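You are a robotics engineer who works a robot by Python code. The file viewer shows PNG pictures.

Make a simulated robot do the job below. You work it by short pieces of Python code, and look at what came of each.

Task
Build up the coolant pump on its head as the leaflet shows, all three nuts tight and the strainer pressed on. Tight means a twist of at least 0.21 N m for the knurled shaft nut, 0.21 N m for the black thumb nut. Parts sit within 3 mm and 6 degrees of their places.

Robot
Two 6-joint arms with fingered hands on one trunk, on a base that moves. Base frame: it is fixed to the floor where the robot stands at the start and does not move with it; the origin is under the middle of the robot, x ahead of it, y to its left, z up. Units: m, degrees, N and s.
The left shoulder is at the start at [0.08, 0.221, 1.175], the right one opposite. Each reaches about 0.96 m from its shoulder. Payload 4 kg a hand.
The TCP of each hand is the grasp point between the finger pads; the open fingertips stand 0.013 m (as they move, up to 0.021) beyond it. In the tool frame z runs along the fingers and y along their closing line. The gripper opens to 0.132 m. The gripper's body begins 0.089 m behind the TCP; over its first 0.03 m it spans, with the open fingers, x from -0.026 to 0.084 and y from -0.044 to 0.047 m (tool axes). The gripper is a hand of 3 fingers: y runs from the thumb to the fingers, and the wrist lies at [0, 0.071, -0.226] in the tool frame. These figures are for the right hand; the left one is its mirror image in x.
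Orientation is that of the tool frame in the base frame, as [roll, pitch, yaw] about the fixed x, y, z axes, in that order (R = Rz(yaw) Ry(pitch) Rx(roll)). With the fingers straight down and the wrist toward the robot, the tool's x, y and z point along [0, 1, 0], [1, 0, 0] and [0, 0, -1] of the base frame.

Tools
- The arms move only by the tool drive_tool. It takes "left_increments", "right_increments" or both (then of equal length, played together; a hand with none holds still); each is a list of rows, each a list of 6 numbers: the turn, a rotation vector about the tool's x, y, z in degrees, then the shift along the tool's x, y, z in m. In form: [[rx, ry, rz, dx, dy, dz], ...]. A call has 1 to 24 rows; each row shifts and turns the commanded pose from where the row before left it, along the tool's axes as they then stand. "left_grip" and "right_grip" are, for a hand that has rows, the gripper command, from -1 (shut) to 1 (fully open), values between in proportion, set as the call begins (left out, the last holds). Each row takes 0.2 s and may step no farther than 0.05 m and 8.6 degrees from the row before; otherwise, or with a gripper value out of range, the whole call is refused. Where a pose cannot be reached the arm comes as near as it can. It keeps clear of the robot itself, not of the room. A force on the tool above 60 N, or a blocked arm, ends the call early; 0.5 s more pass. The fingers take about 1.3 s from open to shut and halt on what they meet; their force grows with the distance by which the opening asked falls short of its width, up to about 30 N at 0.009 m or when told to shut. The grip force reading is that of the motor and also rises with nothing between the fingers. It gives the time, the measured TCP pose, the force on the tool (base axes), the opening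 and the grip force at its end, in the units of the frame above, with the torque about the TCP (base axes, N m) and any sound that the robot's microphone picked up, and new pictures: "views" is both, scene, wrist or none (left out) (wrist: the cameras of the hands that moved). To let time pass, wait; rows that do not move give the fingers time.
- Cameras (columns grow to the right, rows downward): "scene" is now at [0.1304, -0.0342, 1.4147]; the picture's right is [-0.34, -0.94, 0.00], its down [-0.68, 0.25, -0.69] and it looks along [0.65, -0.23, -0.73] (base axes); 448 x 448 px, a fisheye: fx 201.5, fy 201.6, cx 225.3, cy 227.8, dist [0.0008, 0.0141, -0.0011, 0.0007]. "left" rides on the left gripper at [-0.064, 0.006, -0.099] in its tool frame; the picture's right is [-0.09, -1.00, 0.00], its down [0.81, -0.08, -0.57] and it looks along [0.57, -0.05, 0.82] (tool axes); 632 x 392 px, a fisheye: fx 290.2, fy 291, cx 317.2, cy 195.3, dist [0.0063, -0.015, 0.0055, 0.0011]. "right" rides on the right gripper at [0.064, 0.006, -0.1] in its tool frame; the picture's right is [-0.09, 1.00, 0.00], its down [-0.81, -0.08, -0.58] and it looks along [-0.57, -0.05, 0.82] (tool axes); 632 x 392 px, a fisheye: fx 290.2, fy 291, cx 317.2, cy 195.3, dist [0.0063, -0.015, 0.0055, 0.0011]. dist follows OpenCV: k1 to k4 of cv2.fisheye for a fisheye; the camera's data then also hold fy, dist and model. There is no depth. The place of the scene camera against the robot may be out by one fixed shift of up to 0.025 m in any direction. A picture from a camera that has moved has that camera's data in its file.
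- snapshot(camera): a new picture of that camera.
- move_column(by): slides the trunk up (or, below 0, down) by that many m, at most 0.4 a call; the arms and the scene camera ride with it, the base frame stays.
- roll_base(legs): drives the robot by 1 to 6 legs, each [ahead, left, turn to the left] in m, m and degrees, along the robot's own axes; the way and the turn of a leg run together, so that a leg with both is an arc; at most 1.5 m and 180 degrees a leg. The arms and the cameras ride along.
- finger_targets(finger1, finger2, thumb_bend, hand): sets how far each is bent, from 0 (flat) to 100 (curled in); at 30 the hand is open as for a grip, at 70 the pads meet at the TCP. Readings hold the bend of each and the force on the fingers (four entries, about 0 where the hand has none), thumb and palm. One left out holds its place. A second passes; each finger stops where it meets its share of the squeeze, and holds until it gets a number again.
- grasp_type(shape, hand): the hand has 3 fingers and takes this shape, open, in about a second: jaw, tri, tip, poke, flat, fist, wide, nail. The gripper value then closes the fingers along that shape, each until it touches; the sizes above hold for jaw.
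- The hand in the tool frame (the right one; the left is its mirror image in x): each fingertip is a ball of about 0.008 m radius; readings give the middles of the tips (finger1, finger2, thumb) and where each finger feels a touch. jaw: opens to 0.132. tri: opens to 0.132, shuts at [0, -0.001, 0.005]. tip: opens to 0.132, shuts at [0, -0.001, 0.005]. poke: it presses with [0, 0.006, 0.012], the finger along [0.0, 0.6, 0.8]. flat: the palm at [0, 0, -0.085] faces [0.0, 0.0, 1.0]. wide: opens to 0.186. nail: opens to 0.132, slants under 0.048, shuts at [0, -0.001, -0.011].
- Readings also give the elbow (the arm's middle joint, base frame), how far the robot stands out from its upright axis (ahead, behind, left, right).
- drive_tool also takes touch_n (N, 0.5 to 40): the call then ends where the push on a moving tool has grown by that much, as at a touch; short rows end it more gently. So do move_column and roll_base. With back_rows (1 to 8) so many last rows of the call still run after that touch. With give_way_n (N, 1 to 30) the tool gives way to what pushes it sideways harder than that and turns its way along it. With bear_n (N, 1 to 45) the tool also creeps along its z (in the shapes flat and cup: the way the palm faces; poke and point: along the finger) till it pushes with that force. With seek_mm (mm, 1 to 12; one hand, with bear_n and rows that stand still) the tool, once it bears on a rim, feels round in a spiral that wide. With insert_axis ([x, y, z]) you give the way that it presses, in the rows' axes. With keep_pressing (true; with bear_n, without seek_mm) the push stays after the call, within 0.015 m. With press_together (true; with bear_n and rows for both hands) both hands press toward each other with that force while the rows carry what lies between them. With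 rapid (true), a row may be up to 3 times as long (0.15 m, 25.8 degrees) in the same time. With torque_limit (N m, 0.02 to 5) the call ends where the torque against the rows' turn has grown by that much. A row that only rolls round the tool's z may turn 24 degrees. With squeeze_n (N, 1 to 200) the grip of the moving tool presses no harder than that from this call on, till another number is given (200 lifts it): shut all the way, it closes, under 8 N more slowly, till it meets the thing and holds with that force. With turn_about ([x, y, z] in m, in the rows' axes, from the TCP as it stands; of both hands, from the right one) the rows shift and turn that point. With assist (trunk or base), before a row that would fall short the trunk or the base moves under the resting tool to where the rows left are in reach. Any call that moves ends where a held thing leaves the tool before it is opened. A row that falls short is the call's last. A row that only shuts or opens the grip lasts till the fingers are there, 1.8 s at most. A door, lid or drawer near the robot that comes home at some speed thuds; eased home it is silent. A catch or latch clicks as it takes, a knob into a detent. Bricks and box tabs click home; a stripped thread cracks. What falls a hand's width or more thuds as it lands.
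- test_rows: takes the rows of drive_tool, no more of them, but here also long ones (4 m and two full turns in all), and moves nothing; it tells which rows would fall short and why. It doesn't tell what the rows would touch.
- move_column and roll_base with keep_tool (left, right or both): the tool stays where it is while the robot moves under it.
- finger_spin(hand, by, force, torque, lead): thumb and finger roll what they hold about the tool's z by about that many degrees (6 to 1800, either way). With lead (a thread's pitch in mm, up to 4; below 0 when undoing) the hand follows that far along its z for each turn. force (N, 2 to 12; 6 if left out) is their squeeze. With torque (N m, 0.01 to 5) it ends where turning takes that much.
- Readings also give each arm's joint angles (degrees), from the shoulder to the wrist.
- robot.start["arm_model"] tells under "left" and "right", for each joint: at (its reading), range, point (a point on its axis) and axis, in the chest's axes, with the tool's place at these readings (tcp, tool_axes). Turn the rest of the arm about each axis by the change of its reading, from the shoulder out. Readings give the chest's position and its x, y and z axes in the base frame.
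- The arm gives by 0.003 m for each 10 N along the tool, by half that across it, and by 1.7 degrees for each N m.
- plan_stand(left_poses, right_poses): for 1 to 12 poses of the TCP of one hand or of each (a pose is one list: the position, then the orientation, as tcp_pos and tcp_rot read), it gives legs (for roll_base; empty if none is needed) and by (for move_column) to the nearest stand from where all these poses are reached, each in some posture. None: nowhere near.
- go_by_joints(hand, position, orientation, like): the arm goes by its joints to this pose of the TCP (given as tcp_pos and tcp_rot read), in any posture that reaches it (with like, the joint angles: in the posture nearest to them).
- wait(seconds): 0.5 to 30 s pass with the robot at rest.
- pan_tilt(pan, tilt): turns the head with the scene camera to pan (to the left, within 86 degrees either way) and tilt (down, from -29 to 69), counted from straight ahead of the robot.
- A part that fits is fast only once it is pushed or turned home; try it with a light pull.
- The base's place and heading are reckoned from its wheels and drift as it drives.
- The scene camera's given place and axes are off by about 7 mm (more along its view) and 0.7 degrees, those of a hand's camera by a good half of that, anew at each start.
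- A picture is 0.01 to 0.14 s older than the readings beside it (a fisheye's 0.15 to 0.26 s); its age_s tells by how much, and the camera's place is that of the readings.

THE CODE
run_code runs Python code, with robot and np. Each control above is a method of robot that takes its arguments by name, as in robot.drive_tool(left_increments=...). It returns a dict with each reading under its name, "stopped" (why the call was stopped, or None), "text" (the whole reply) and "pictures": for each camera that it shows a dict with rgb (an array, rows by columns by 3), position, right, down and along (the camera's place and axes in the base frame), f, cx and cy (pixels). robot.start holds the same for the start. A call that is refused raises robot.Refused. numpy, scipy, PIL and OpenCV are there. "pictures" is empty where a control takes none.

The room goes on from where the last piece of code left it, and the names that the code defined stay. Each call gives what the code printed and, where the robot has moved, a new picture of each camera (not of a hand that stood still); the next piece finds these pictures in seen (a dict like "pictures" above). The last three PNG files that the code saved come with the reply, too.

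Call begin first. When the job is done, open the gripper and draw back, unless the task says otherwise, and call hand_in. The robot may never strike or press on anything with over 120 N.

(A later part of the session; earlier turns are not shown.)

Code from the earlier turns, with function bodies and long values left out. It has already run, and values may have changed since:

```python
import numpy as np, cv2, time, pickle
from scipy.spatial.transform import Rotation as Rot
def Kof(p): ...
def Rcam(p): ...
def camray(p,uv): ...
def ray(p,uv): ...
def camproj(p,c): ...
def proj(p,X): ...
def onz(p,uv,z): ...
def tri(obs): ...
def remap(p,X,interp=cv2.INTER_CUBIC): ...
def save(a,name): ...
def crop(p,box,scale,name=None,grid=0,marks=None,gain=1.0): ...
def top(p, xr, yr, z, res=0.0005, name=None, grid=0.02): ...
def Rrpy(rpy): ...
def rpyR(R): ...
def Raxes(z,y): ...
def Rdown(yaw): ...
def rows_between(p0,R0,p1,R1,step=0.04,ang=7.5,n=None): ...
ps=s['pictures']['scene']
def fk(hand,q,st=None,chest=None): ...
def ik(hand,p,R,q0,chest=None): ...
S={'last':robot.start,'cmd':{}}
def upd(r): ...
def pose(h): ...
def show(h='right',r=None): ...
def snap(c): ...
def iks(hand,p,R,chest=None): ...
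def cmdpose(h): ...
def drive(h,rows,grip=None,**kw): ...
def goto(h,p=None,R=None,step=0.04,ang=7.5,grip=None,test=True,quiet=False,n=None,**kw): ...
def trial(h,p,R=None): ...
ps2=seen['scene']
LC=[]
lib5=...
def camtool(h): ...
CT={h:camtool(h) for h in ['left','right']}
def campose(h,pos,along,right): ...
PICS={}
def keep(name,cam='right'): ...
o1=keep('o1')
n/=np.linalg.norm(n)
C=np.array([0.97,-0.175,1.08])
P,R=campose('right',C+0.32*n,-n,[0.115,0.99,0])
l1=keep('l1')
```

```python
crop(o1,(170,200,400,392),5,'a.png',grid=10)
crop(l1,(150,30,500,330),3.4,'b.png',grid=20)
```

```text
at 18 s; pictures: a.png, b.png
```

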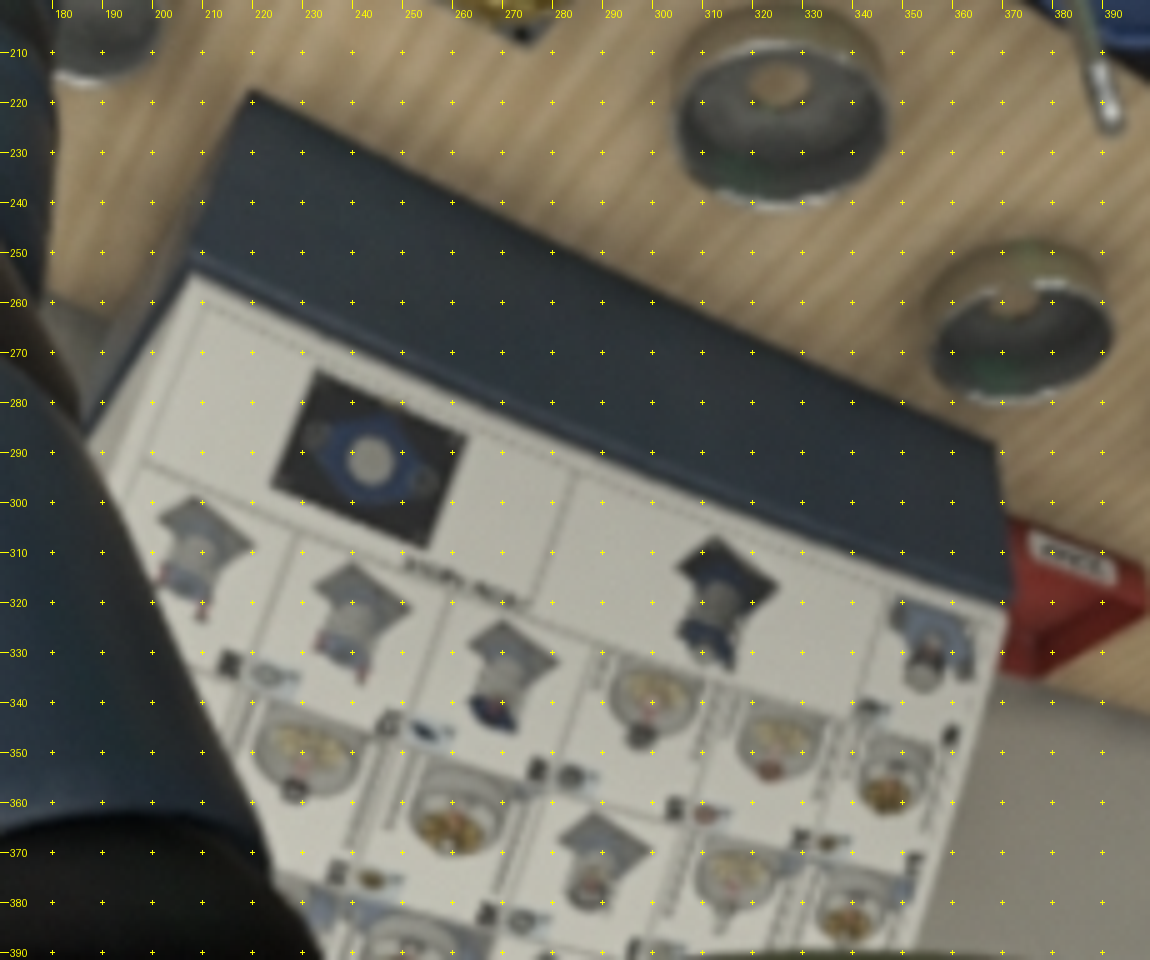

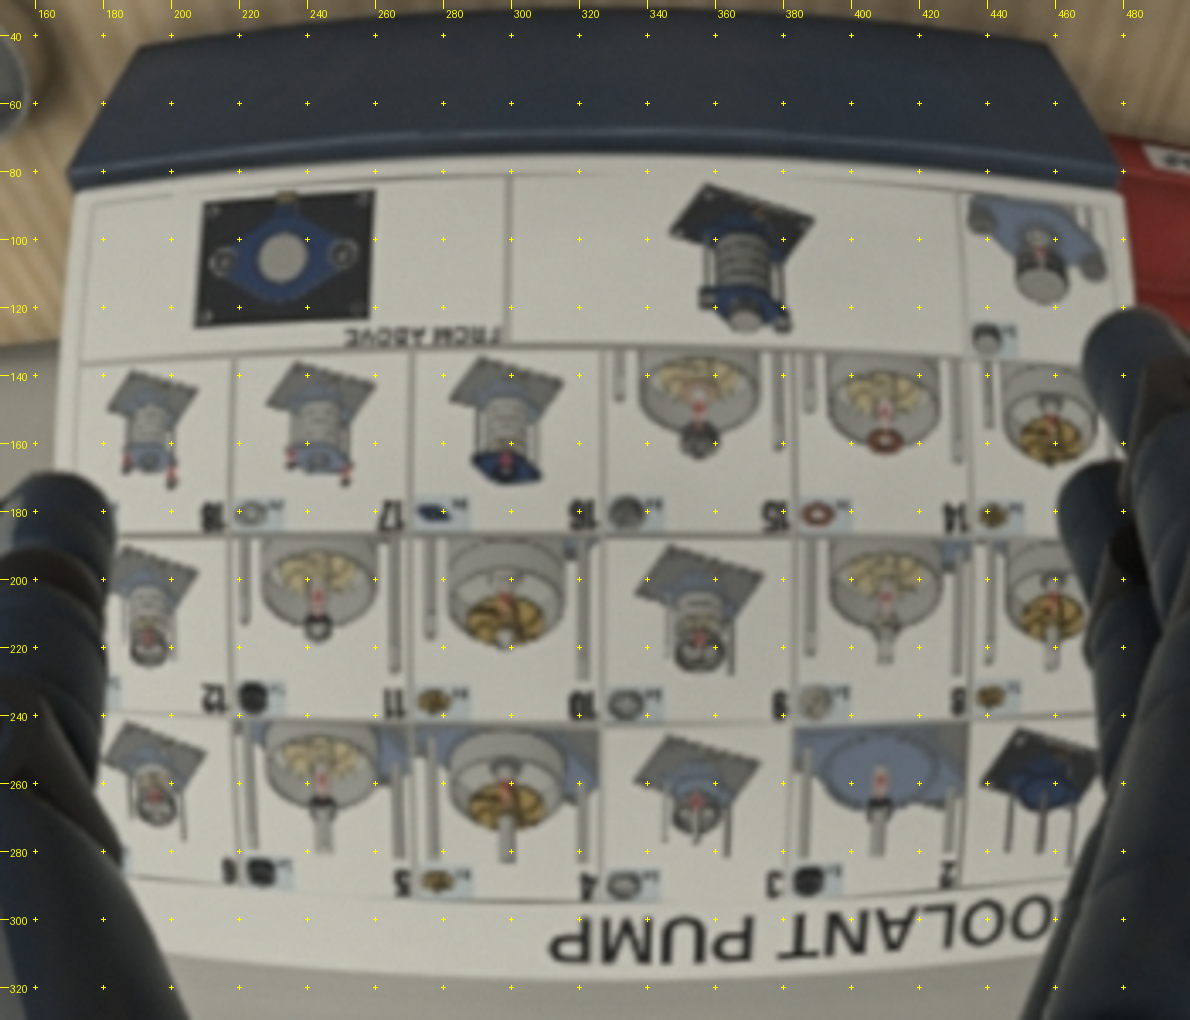

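```python
pts=[]
for a,b in [((208,254.3),(171.7,86)),((371,323),(480,87)),((243.6,291.7),(232.7,105.3)),((323.5,353.5),(410,159)),((244,375.3),(277.3,235.7)),((274,383.7),(333.5,236.5)),((310.8,362.6),(390,181)),((354,335),(456,114)),((219.6,217.3),(190,43)),((368.6,288.5),(457.5,42.5))]:
    X,e=tri([(o1,a),(l1,b)]); pts.append(X); print(X,e)
pts=np.array(pts); c0=pts[:8].mean(0); u,sv,vt=np.linalg.svd(pts[:8]-c0); n=vt[2]*np.sign(vt[2][2]); print(c0,n,sv)
eu=pts[0]-pts[1]; print(np.linalg.norm(eu)); eu-=n*(eu@n); eu/=np.linalg.norm(eu); ev=np.cross(n,eu); LO=pts[1]-n*((pts[1]-c0)@n); print(eu,ev,LO)
def leaf(p,ur,vr,res=0.0002,name=None):
    us=np.arange(ur[0],ur[1],res); vs=np.arange(vr[1],vr[0],-res)
    X=LO+us[None,:,None]*eu+vs[:,None,None]*ev
    a=remap(p,X)
    if name: save(a,name)
    return a
leaf(l1,(-0.01,0.42),(-0.01,0.31),0.0004,'a.png')
r=upd(robot.grasp_type(shape='wide',hand='right')); print(r['right_fingertips'])
```

```text
[ 0.8954 -0.3679  0.9341] [array([-0.1,  0.1]), array([ 0.1, -0.3])]
[0.9457 0.0605 0.9323] [array([ 0.4, -0.1]), array([-0.5,  0.4])]
[ 0.924  -0.2761  0.9667] [array([ 0., -0.]), array([-0.,  0.])]
[ 0.9864 -0.0576  1.0241] [array([-0.1,  0.1]), array([ 0.2, -0.3])]
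[ 1.0104 -0.2257  1.108 ] [array([-0.1,  0.2]), array([ 0. , -0.4])]
[ 1.017  -0.1584  1.109 ] [array([-0.1,  0.2]), array([ 0. , -0.4])]
[ 0.993  -0.0863  1.0507] [array([-0.2,  0.2]), array([ 0.1, -0.5])]
[0.964  0.0156 0.9683] [array([-0.1,  0.1]), array([ 0.1, -0.2])]
[ 0.888  -0.372   0.8304] [array([ 0.3, -0.3]), array([-0.2,  0.5])]
[0.9346 0.059  0.829 ] [array([ 0.3, -0.1]), array([-0.4,  0.3])]
[ 0.967  -0.137   1.0116] [-0.8691  0.1086  0.4825] [0.3924 0.2182 0.0041]
0.43128635302546936
[-0.1206 -0.9927  0.0063] [ 0.4797 -0.0527  0.8759] [0.9471 0.0603 0.9315]
[[0.0123, 0.1005, -0.0117], [-0.0122, 0.101, -0.0116], [0.0001, -0.103, -0.0141]]
at 19 s; pictures: scene, right, a.png
```

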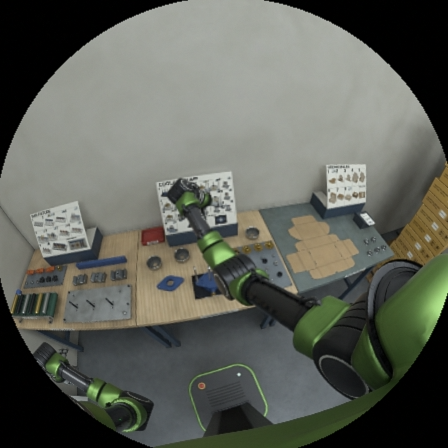

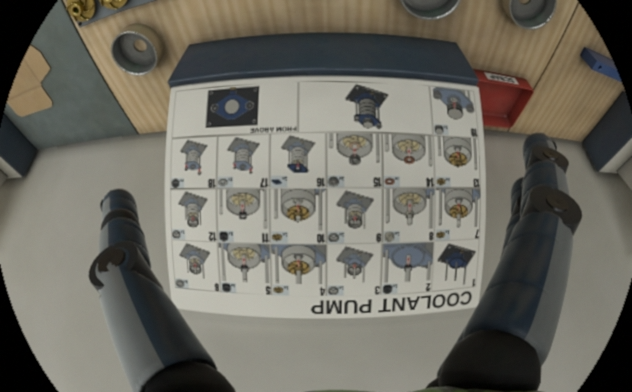

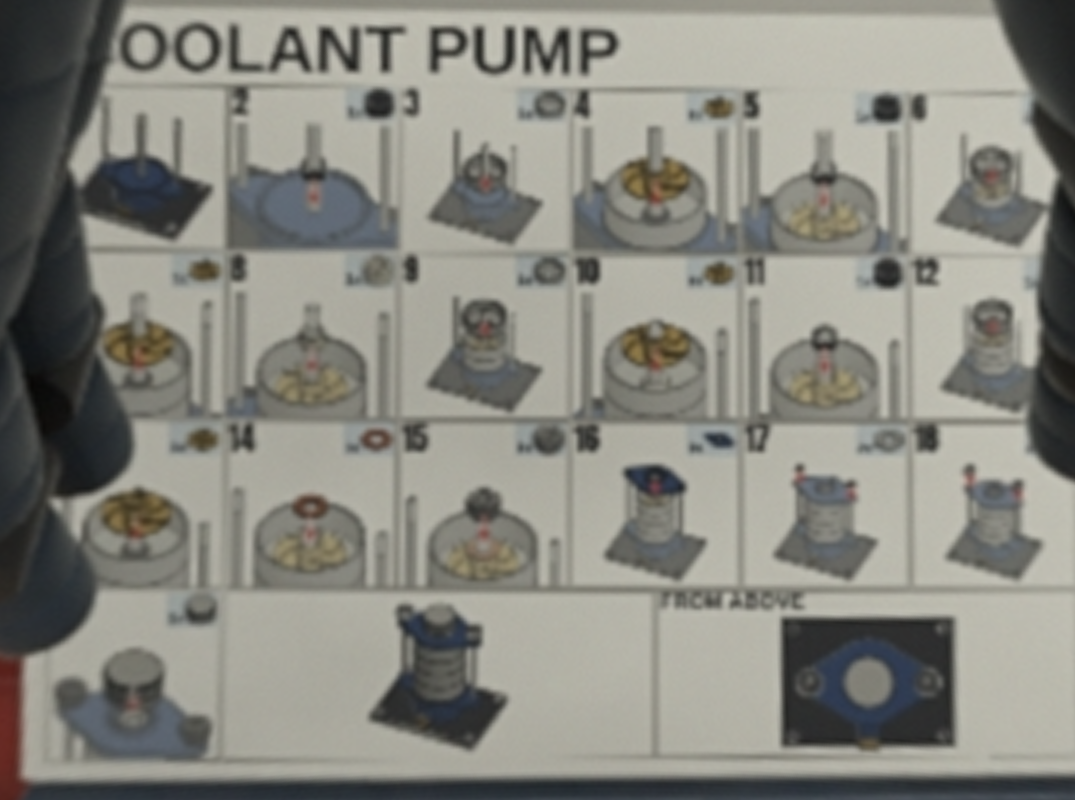

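```python
print(tri([(ps,(194,386)),(ps2,(202,386))]))
crop(ps,(90,240,330,448),4.5,'a.png',grid=20,gain=1.5)
top(o1,(0.35,0.95),(-0.6,0.3),0.83,0.00075,'b.png',0.05)
crop(ps2,(120,260,320,448),5,'c.png',grid=20,gain=1.5)
```

```text
(array([0.1501, 0.1124, 0.3707]), [array([0. , 0.6]), array([-0. , -0.4])])
at 19 s; pictures: a.png, b.png, c.png
```

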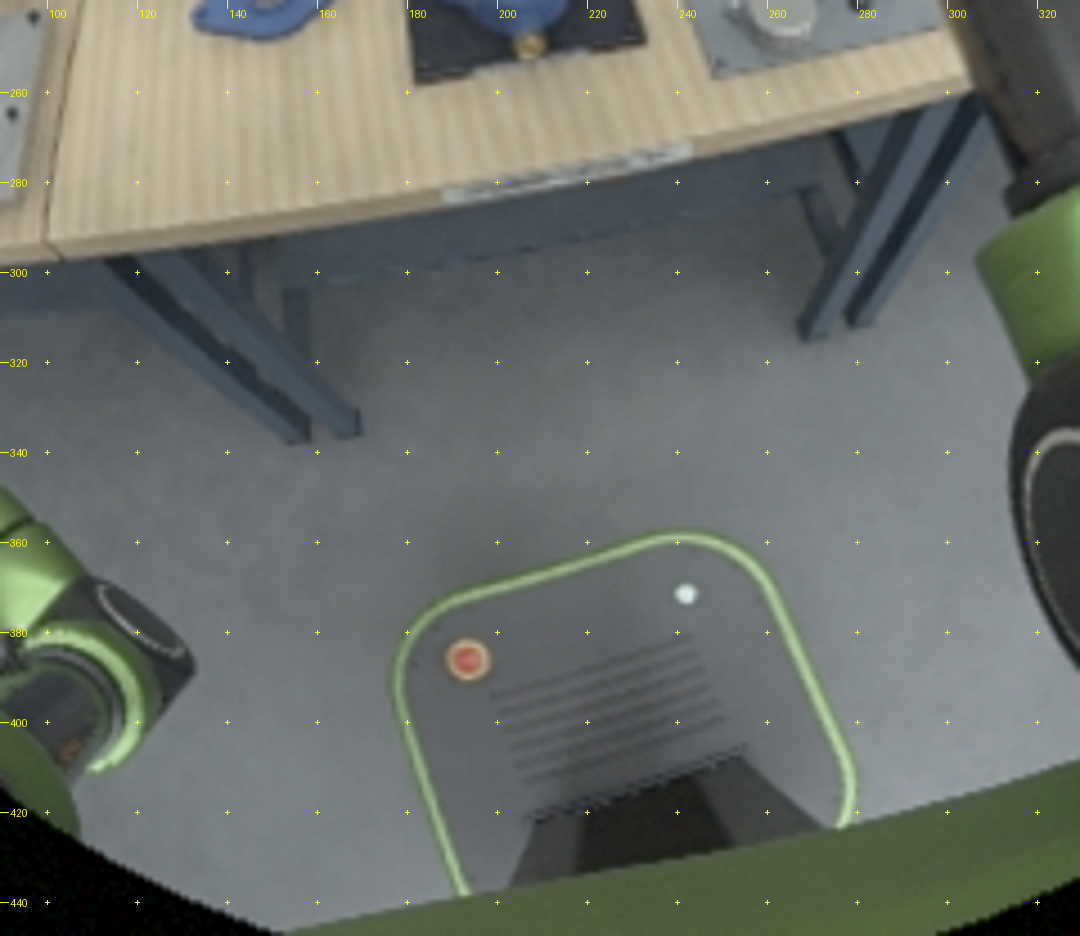

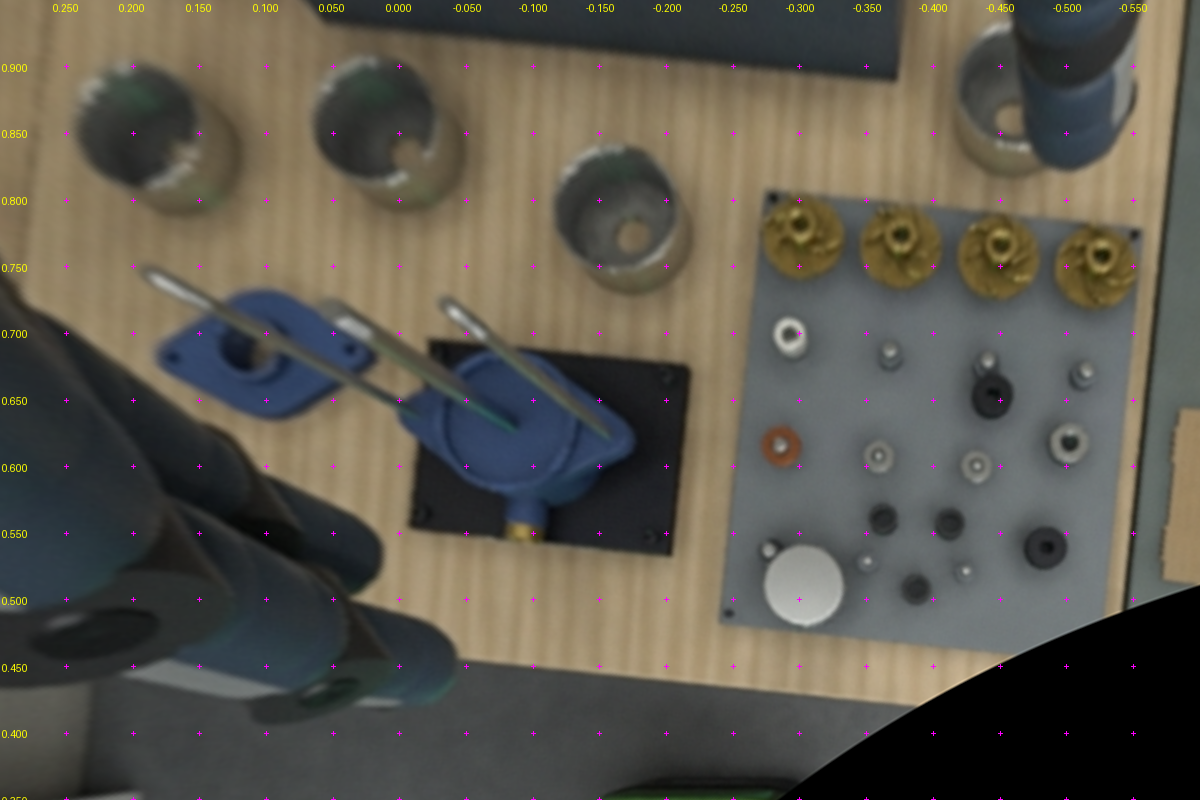

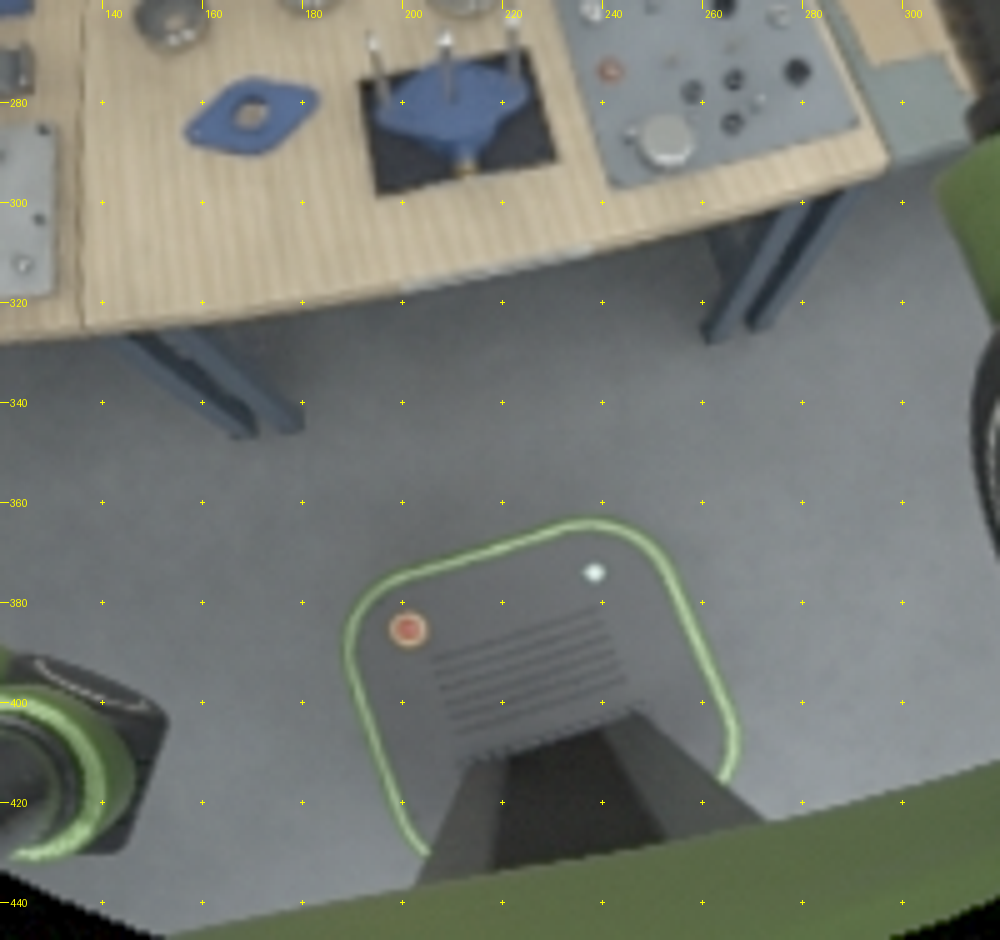

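```python
p,R=pose('right'); goto('right',p+[-0.17,-0.03,0.02])
p,R=pose('left'); goto('left',p+[-0.03,-0.02,0.10])
r=upd(robot.roll_base(legs=[[0.18,0.03,0]])); print(r['stopped'],r['robot x, y, heading'],r['stands out'],r['chest position']); show(); show('left')
l2=keep('l2')
```

```text
r t 20.6 pos [0.6238, -0.1837, 1.1987] rot [-177.2, 24.9, 179.2] F [0.1, -0.3, -0.2] T [0.01, 0.01, -0.03] w 0.186 gf 0.1 ff [0.1, 0.0, 0.0] q [-14.9, 23.2, 0.0, 108.0, -52.0, -110.6, -92.8] stop None
l t 21.7 pos [0.266, 0.5966, 1.0915] rot [159.4, -20.1, 93.6] F [0.3, -0.2, -0.9] T [0.0, 0.0, 0.0] w 0.132 gf 0.2 ff [0.0, 0.1, 0.1] q [59.0, -0.6, 0.0, 123.8, -30.0, -114.8, -66.8] stop None
None [0.1782, 0.0295, 0.5] [0.643, 0.29, 0.615, 0.307] [0.1796, 0.0299, 1.5324]
r t 24.2 pos [0.8026, -0.1509, 1.1974] rot [-177.2, 24.8, 179.4] F [0.3, 1.0, -0.1] T [-0.03, 0.0, -0.02] w 0.186 gf 0.0 ff [0.1, 0.0, 0.1] q [-14.9, 23.1, 0.0, 108.0, -52.1, -110.8, -92.9] stop None
l t 24.2 pos [0.4387, 0.6273, 1.0909] rot [159.2, -20.1, 94.1] F [0.1, -0.3, 0.3] T [-0.03, 0.01, 0.0] w 0.132 gf 0.2 ff [0.1, 0.0, 0.0] q [59.1, -0.5, 0.0, 123.8, -30.0, -114.8, -66.8] stop None
at 24 s; pictures: scene, right, left
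```

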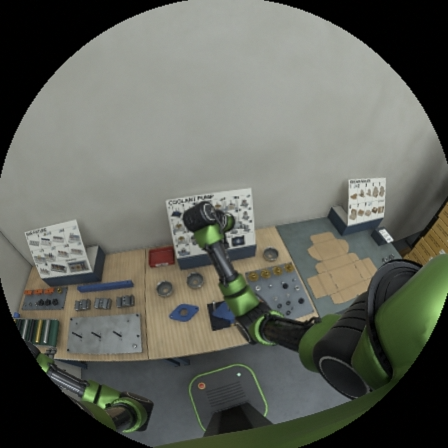

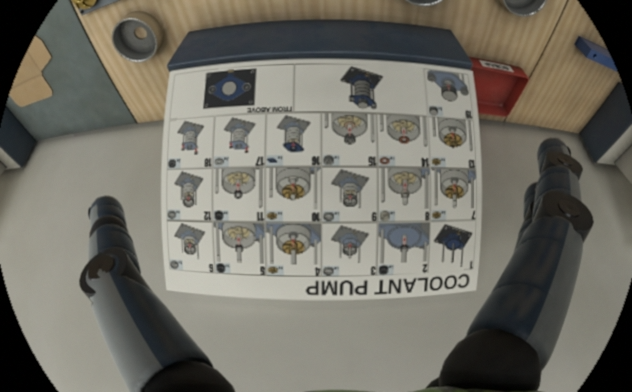

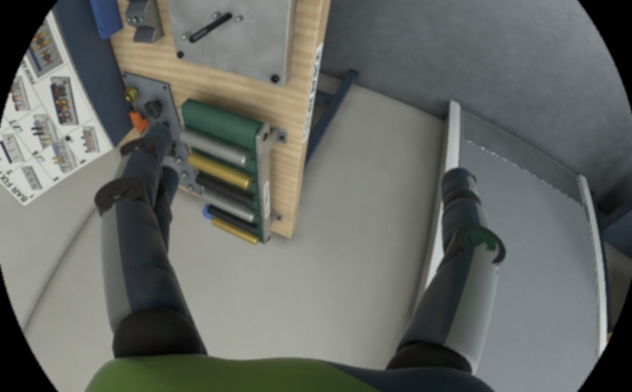

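```python
print(proj(l2,pts[:3]))
def leafview(u,v,d=0.16):
    P,R=campose('right',LO+u*eu+v*ev+d*n,-n,-eu)
    return P,R
for u,v in [(0.11,0.2),(0.32,0.2),(0.11,0.08),(0.32,0.08)]:
    P,R=leafview(u,v); print(P); trial('right',P,R)
crop(l2,(150,30,500,330),3,'b.png',marks=proj(l2,pts))
```

```text
[[173.0241  71.517 ]
 [473.7324  74.248 ]
 [232.4616  89.4585]]
[ 0.9918 -0.0546  1.1244]
every row is in reach
right fingertips at the last pose, as now bent (base frame): [[0.979, 0.049, 1.127], [1.0, 0.048, 1.137], [0.981, -0.156, 1.143]]
[ 0.9664 -0.2631  1.1257]
every row is in reach
right fingertips at the last pose, as now bent (base frame): [[0.954, -0.16, 1.128], [0.975, -0.16, 1.138], [0.956, -0.365, 1.144]]
[ 0.9342 -0.0483  1.0193]
every row is in reach
right fingertips at the last pose, as now bent (base frame): [[0.922, 0.055, 1.021], [0.943, 0.055, 1.032], [0.924, -0.15, 1.038]]
[ 0.9089 -0.2567  1.0206]
every row is in reach
right fingertips at the last pose, as now bent (base frame): [[0.896, -0.153, 1.023], [0.918, -0.154, 1.033], [0.899, -0.358, 1.039]]
at 24 s; pictures: scene, b.png
```

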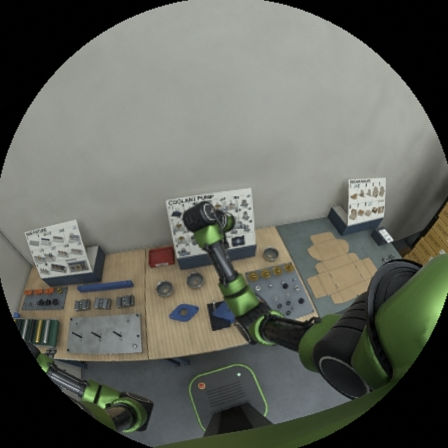

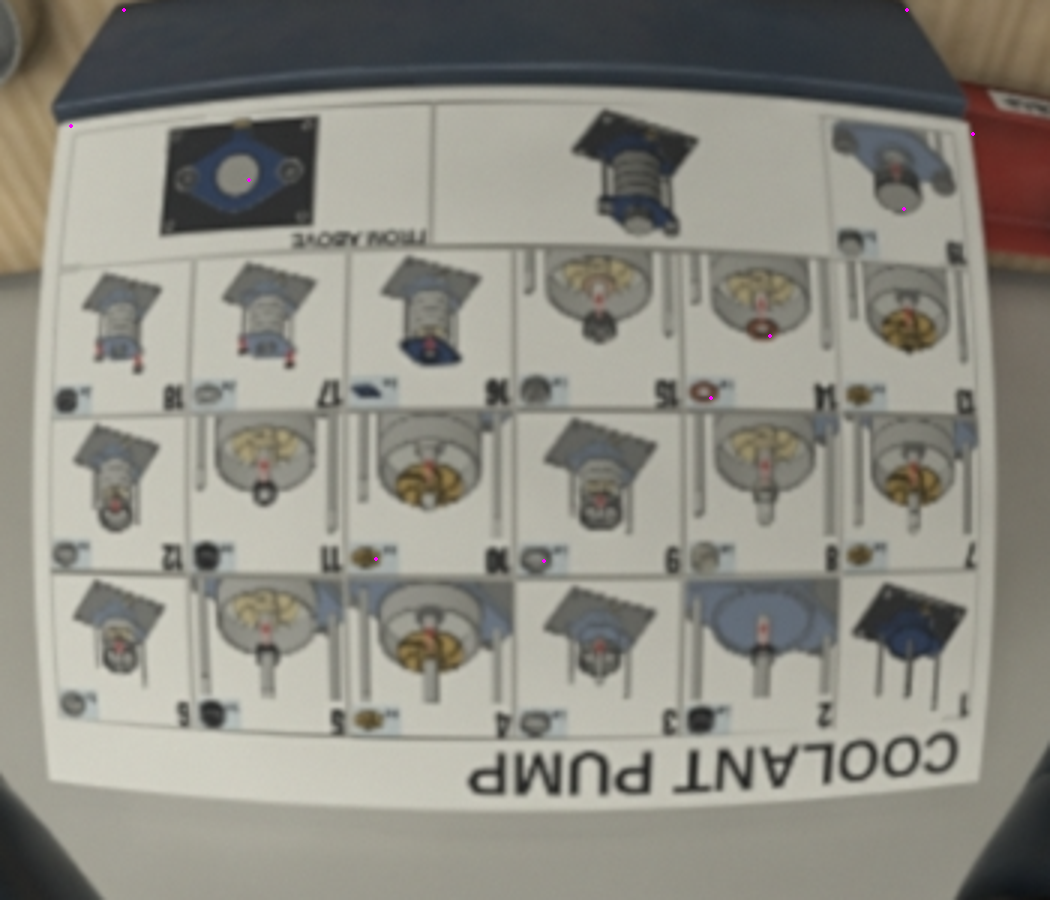

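```python
LV=[]
for u,v in [(0.11,0.2),(0.32,0.2),(0.32,0.085),(0.11,0.085)]:
    P,R=leafview(u,v,0.155); r=goto('right',P,R,step=0.03)
    if r['stopped']: break
    robot.wait(seconds=0.5)
    LV.append(keep('lv%d'%len(LV)))
leaf(LV[0],(0,0.225),(0.125,0.275),0.00016,'a.png')
leaf(LV[1],(0.21,0.435),(0.125,0.275),0.00016,'b.png')
leaf(LV[3],(0,0.225),(0.0,0.15),0.00016,'c.png')
```

```text
r t 26.4 pos [0.9967, -0.055, 1.1202] rot [-177.0, 26.0, 179.1] F [0.7, 0.8, 0.7] T [-0.04, 0.0, 0.01] w 0.186 gf 0.1 ff [0.1, 0.0, 0.1] q [-18.6, 56.1, 0.0, 34.5, -48.8, -86.3, -58.3] stop None
r t 29.1 pos [0.9714, -0.264, 1.1224] rot [-177.2, 26.0, 179.2] F [-0.7, 0.5, 0.0] T [-0.03, 0.01, 0.0] w 0.186 gf 0.0 ff [0.0, 0.0, 0.0] q [-0.6, 40.4, 0.0, 64.6, -43.9, -83.1, -81.2] stop None
r t 30.9 pos [0.9151, -0.257, 1.0261] rot [-177.1, 26.1, 179.1] F [0.4, 0.1, 0.4] T [-0.04, 0.0, -0.02] w 0.186 gf 0.0 ff [0.0, 0.0, 0.0] q [-1.3, 28.6, 0.0, 68.4, -45.2, -77.8, -74.9] stop None
r t 33.6 pos [0.941, -0.0475, 1.0213] rot [-177.1, 26.1, 179.1] F [0.2, -0.5, -0.6] T [0.0, 0.0, -0.03] w 0.186 gf 0.0 ff [0.1, 0.0, 0.0] q [-20.7, 43.7, 0.0, 41.3, -49.1, -84.1, -52.6] stop None
at 34 s; pictures: scene, right, a.png, b.png, c.png
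```

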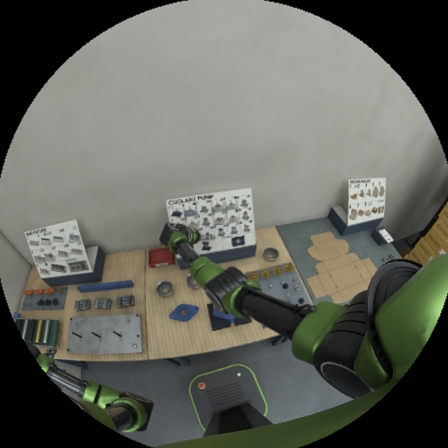

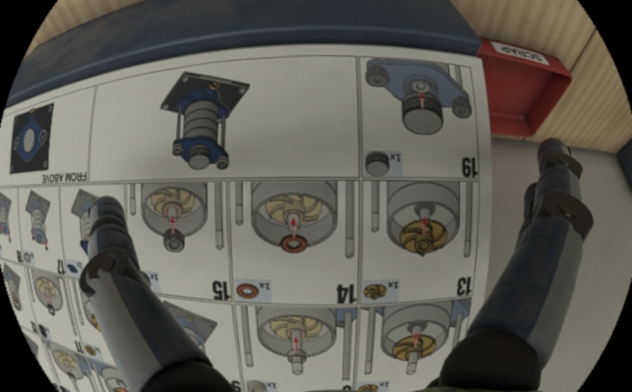

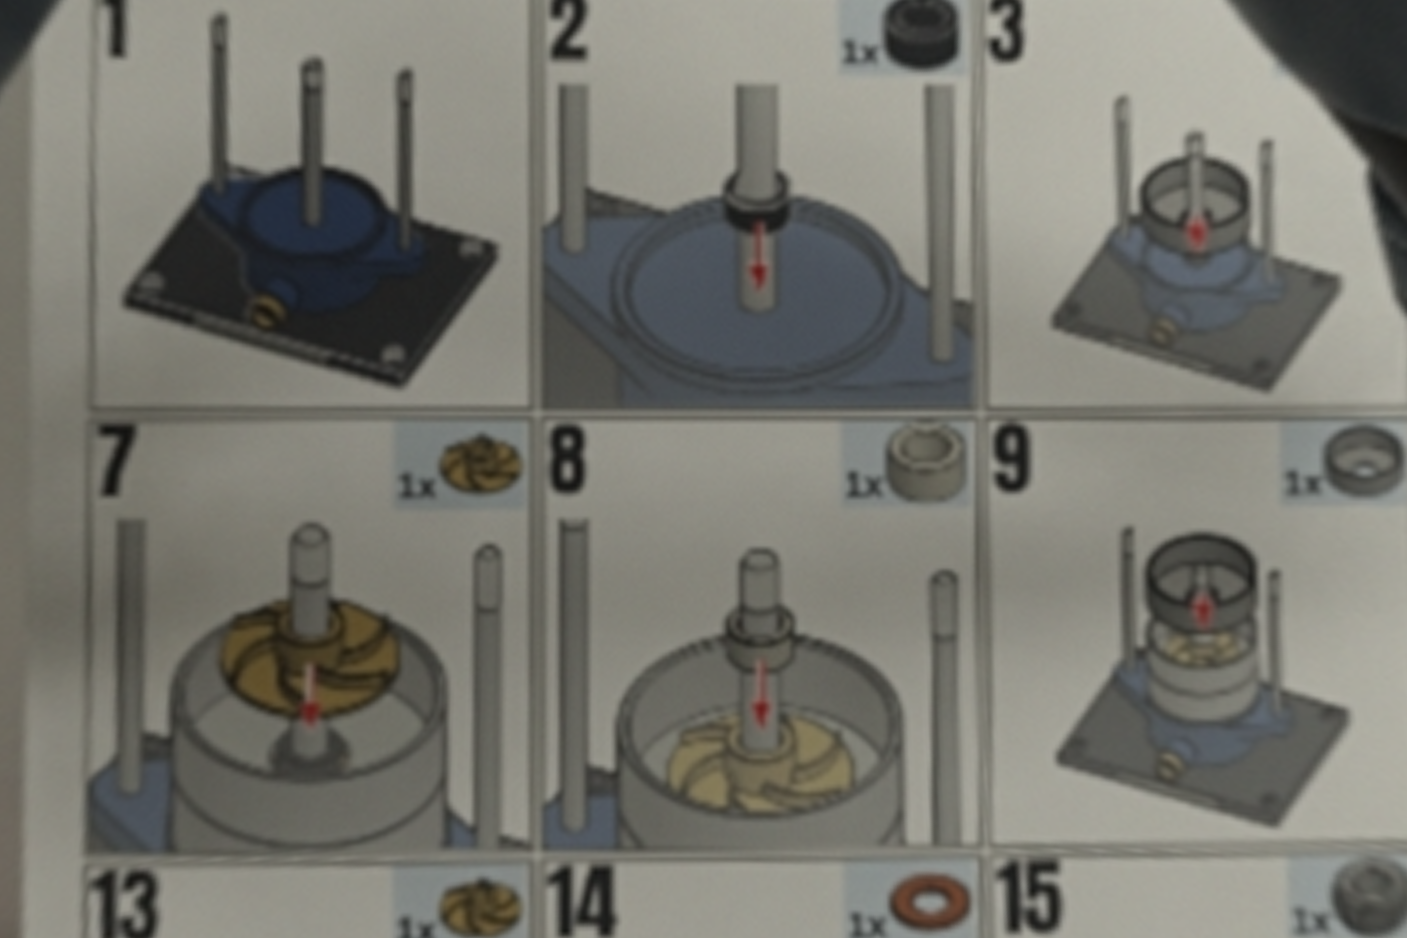

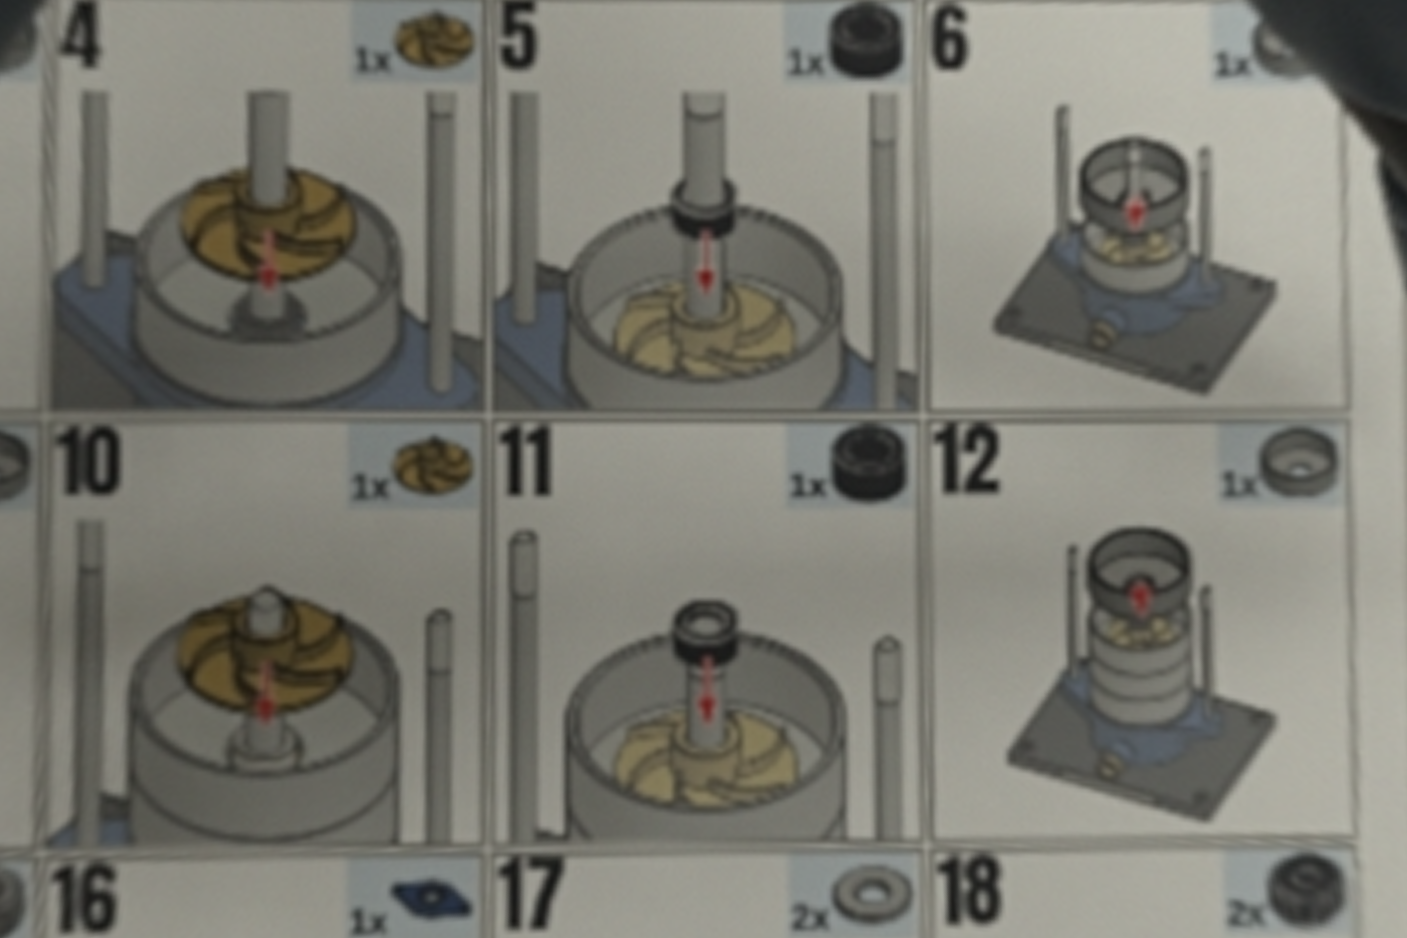

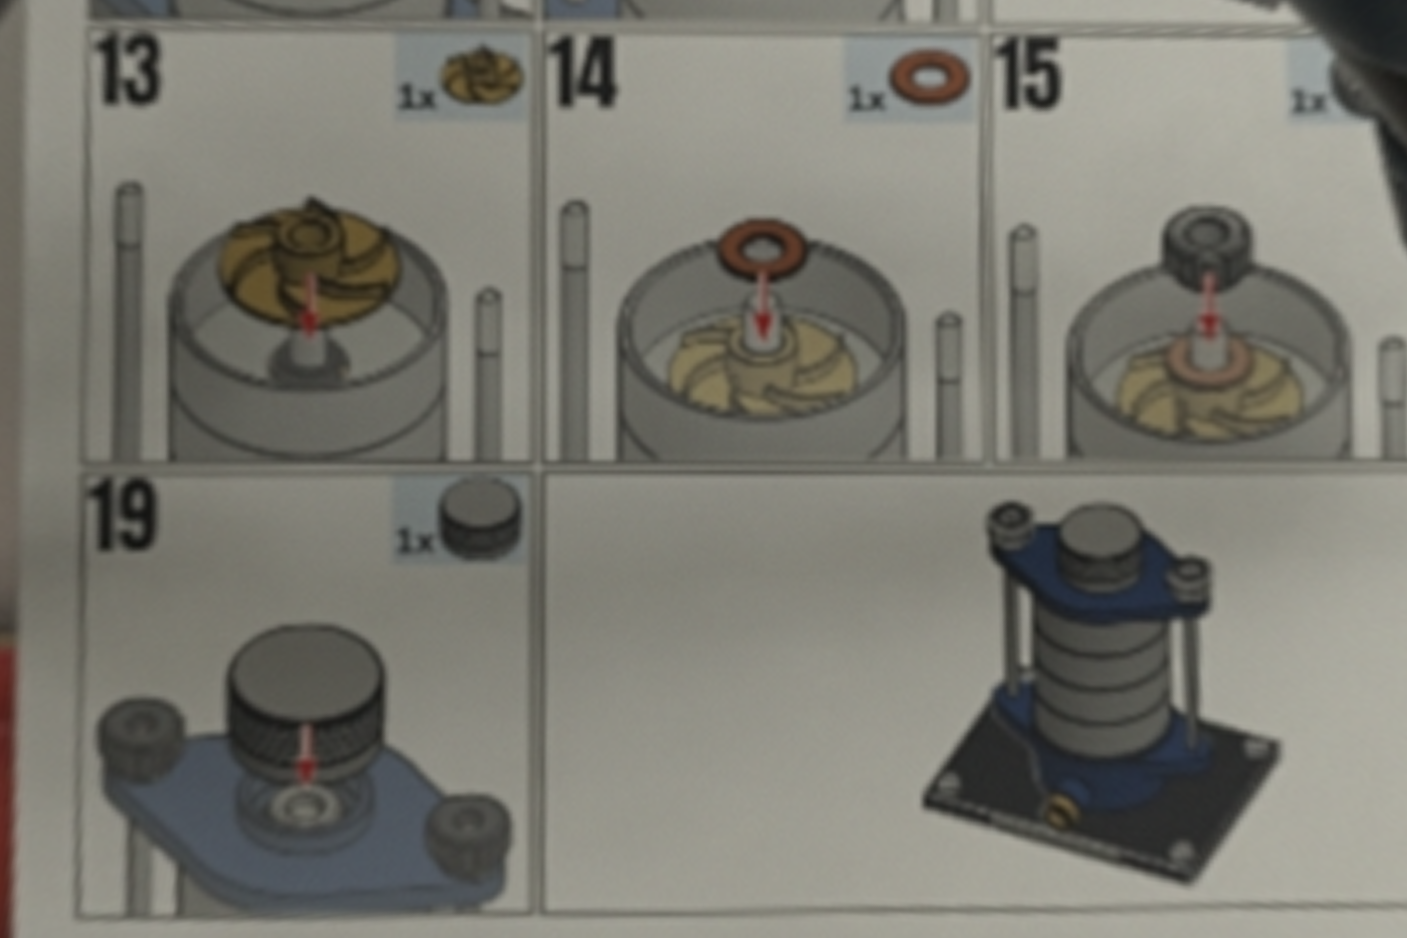

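```python
leaf(LV[2],(0.2,0.435),(0.0,0.15),0.00016,'a.png')
p,R=pose('right'); goto('right',p+[-0.08,0,0.1])
goto('right',[0.70,-0.40,1.10],Rdown(125))
goto('right',[0.62,-0.40,1.0],Rdown(125))
t1=keep('t1')
top(t1,(0.45,0.85),(-0.6,-0.2),0.835,0.0004,'b.png',0.02)
```

```text
r t 36.2 pos [0.859, -0.0485, 1.1195] rot [-177.1, 26.1, 179.1] F [0.4, 0.6, -0.5] T [-0.04, -0.01, 0.02] w 0.186 gf 0.0 ff [0.0, 0.0, 0.0] q [-23.7, 29.6, 0.0, 82.5, -50.9, -104.0, -71.5] stop None
r t 39.3 pos [0.7045, -0.4032, 1.1019] rot [-179.8, -0.1, -145.0] F [-0.6, -0.3, -0.7] T [-0.02, 0.01, 0.0] w 0.186 gf 0.0 ff [0.0, 0.0, 0.0] q [21.2, 13.1, 0.0, 109.3, -21.3, -87.6, -151.8] stop None
r t 40.7 pos [0.6196, -0.3966, 1.0002] rot [-179.8, -0.1, -145.0] F [0.3, 0.1, -0.2] T [0.03, 0.01, -0.02] w 0.186 gf 0.1 ff [0.0, 0.0, 0.1] q [25.4, -3.8, 0.0, 111.6, -19.8, -72.6, -150.2] stop None
at 41 s; pictures: scene, right, a.png, b.png
```

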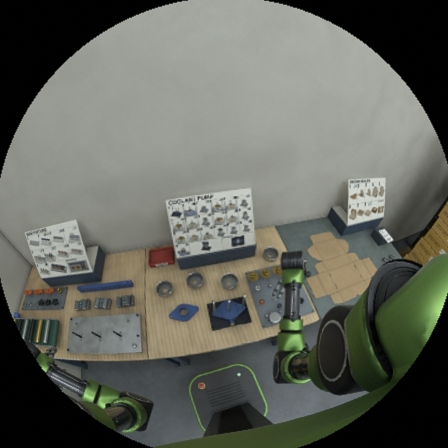

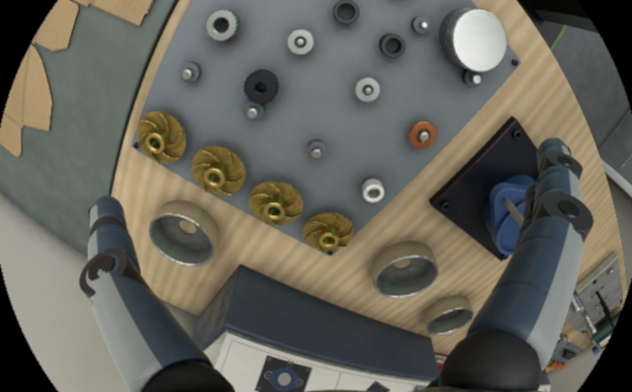

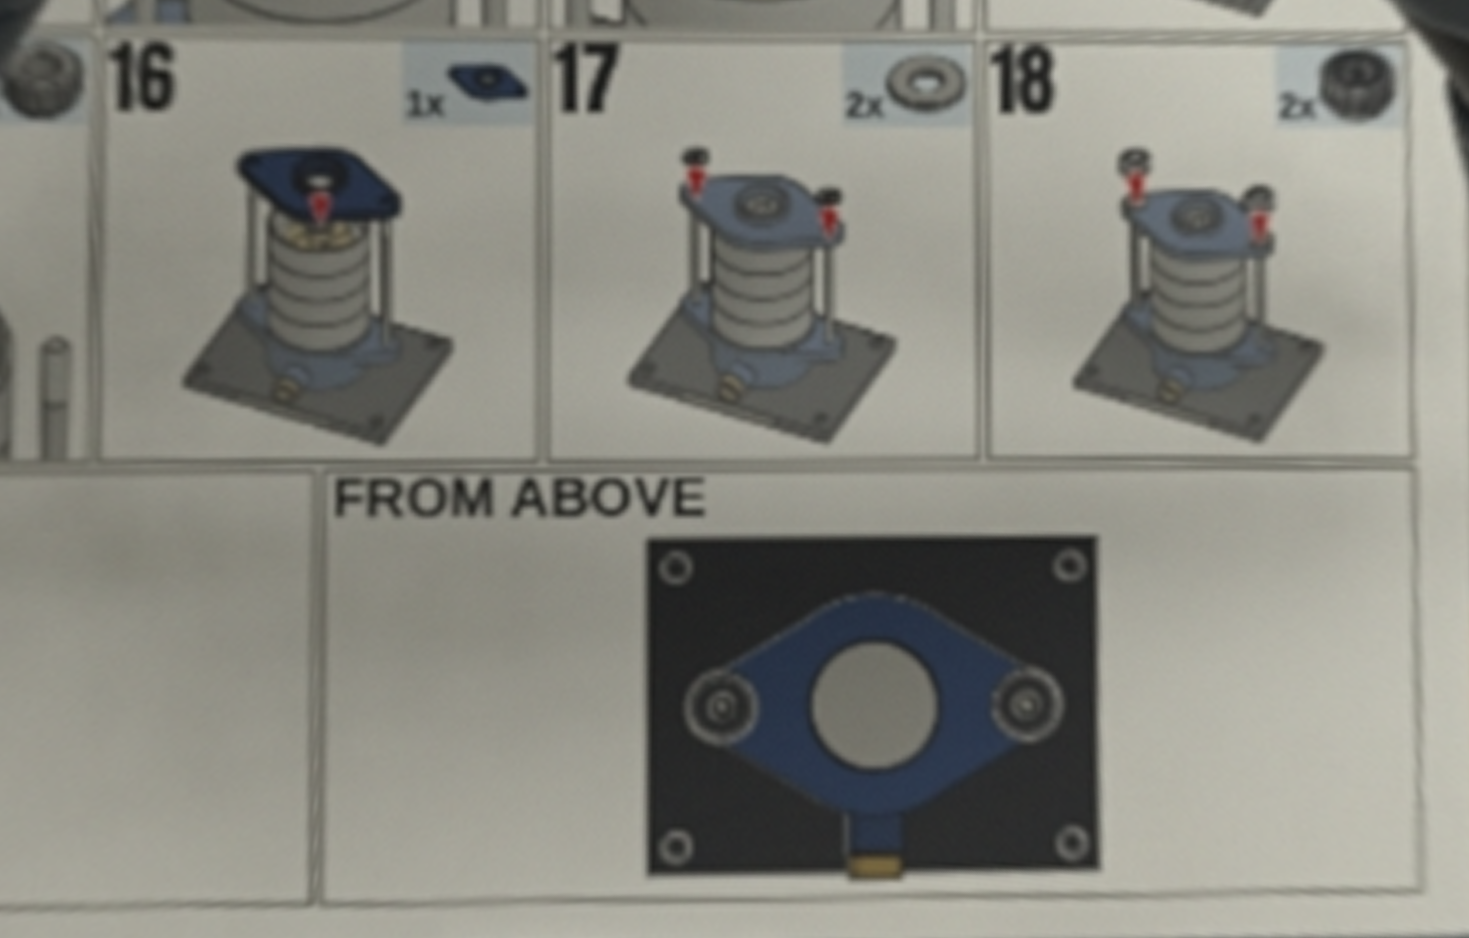

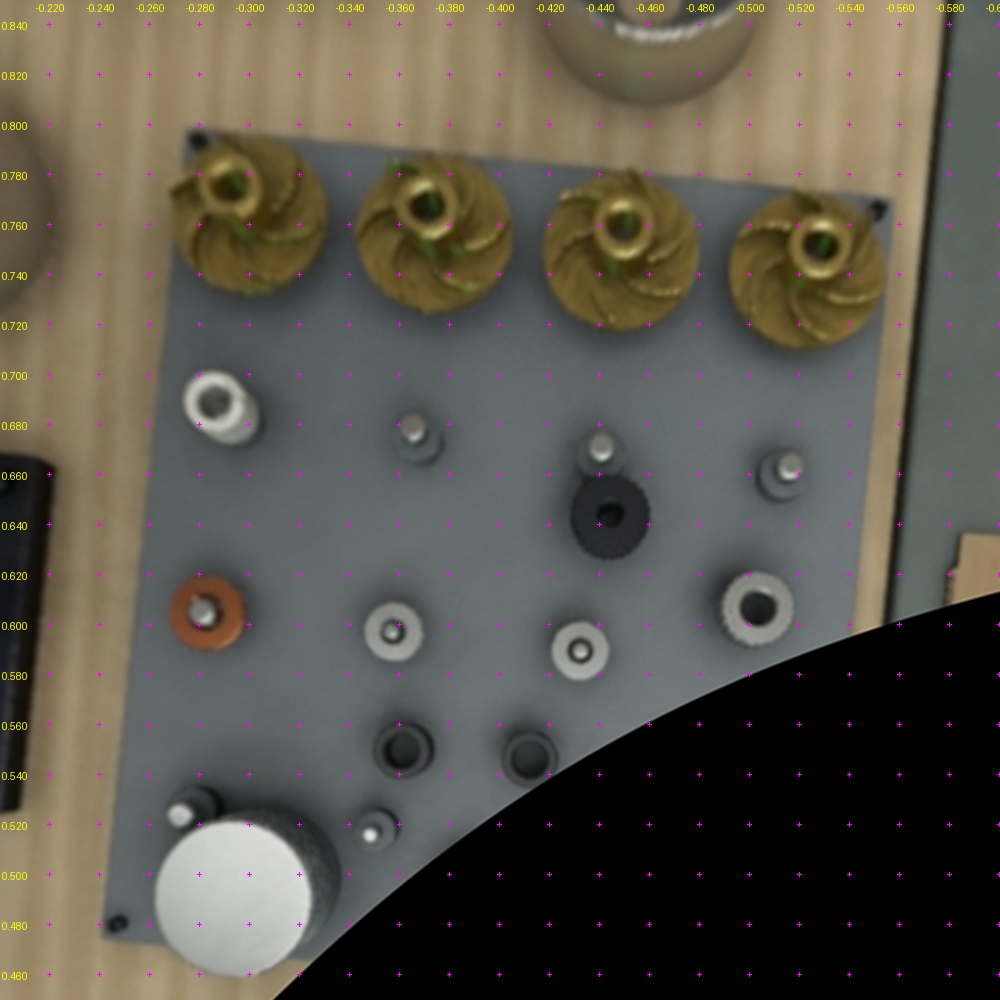

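```python
def lookpose(target,yaw,tilt_x,d,tilt_y=0):
    R=Rdown(yaw)@Rot.from_euler('yx',[tilt_x,tilt_y],degrees=True).as_matrix()
    t,Rt=CT['right']; al=R@Rt[:,2]
    return np.array(target)-d*al-R@t,R
T0=np.array([0.62,-0.40,0.835])
views=[(125,25,0.27,0),(160,25,0.27,0),(160,0,0.27,0),(90,25,0.27,0),(90,5,0.27,0),(50,20,0.27,0),(125,35,0.25,15),(125,20,0.25,-15)]
q=S['last']['right_joint angles']
for v in views:
    P,R=lookpose(T0,*v); qq,e=ik('right',P,R,q); print(v,P,qq.round(0),round(e,1))
```

```text
(125, 25, 0.27, 0) [ 0.5909 -0.4098  0.9837] [  16.    1.    0.  101.  -42.  -81. -151.] 0.0
(160, 25, 0.27, 0) [ 0.6018 -0.4247  0.9837] [  16.   -8.    0.  107.  -34.  -58. -172.] 31.6
(160, 0, 0.27, 0) [ 0.5813 -0.4812  0.9573] [  32.   -6.    0.  104.  -14.  -55. -172.] 82.7
(90, 25, 0.27, 0) [ 0.5906 -0.3914  0.9837] [  17.   10.    0.   89.  -47. -104. -126.] 0.0
(90, 5, 0.27, 0) [ 0.5415 -0.3914  0.9647] [  24.   -8.    0.  110.  -38.  -88. -119.] 0.0
(50, 20, 0.27, 0) [ 0.5932 -0.3662  0.9806] [  23.   10.    0.   88.  -38. -115.  -95.] 37.0
(125, 35, 0.25, 15) [ 0.5937 -0.368   0.9602] [   2.   -1.    0.   91.  -64.  -84. -131.] 0.0
(125, 20, 0.25, -15) [ 0.6041 -0.4421  0.9589] [  26.   10.    0.   88.  -26.  -83. -161.] 0.0
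at 41 s; pictures: none, as the robot has not moved
```

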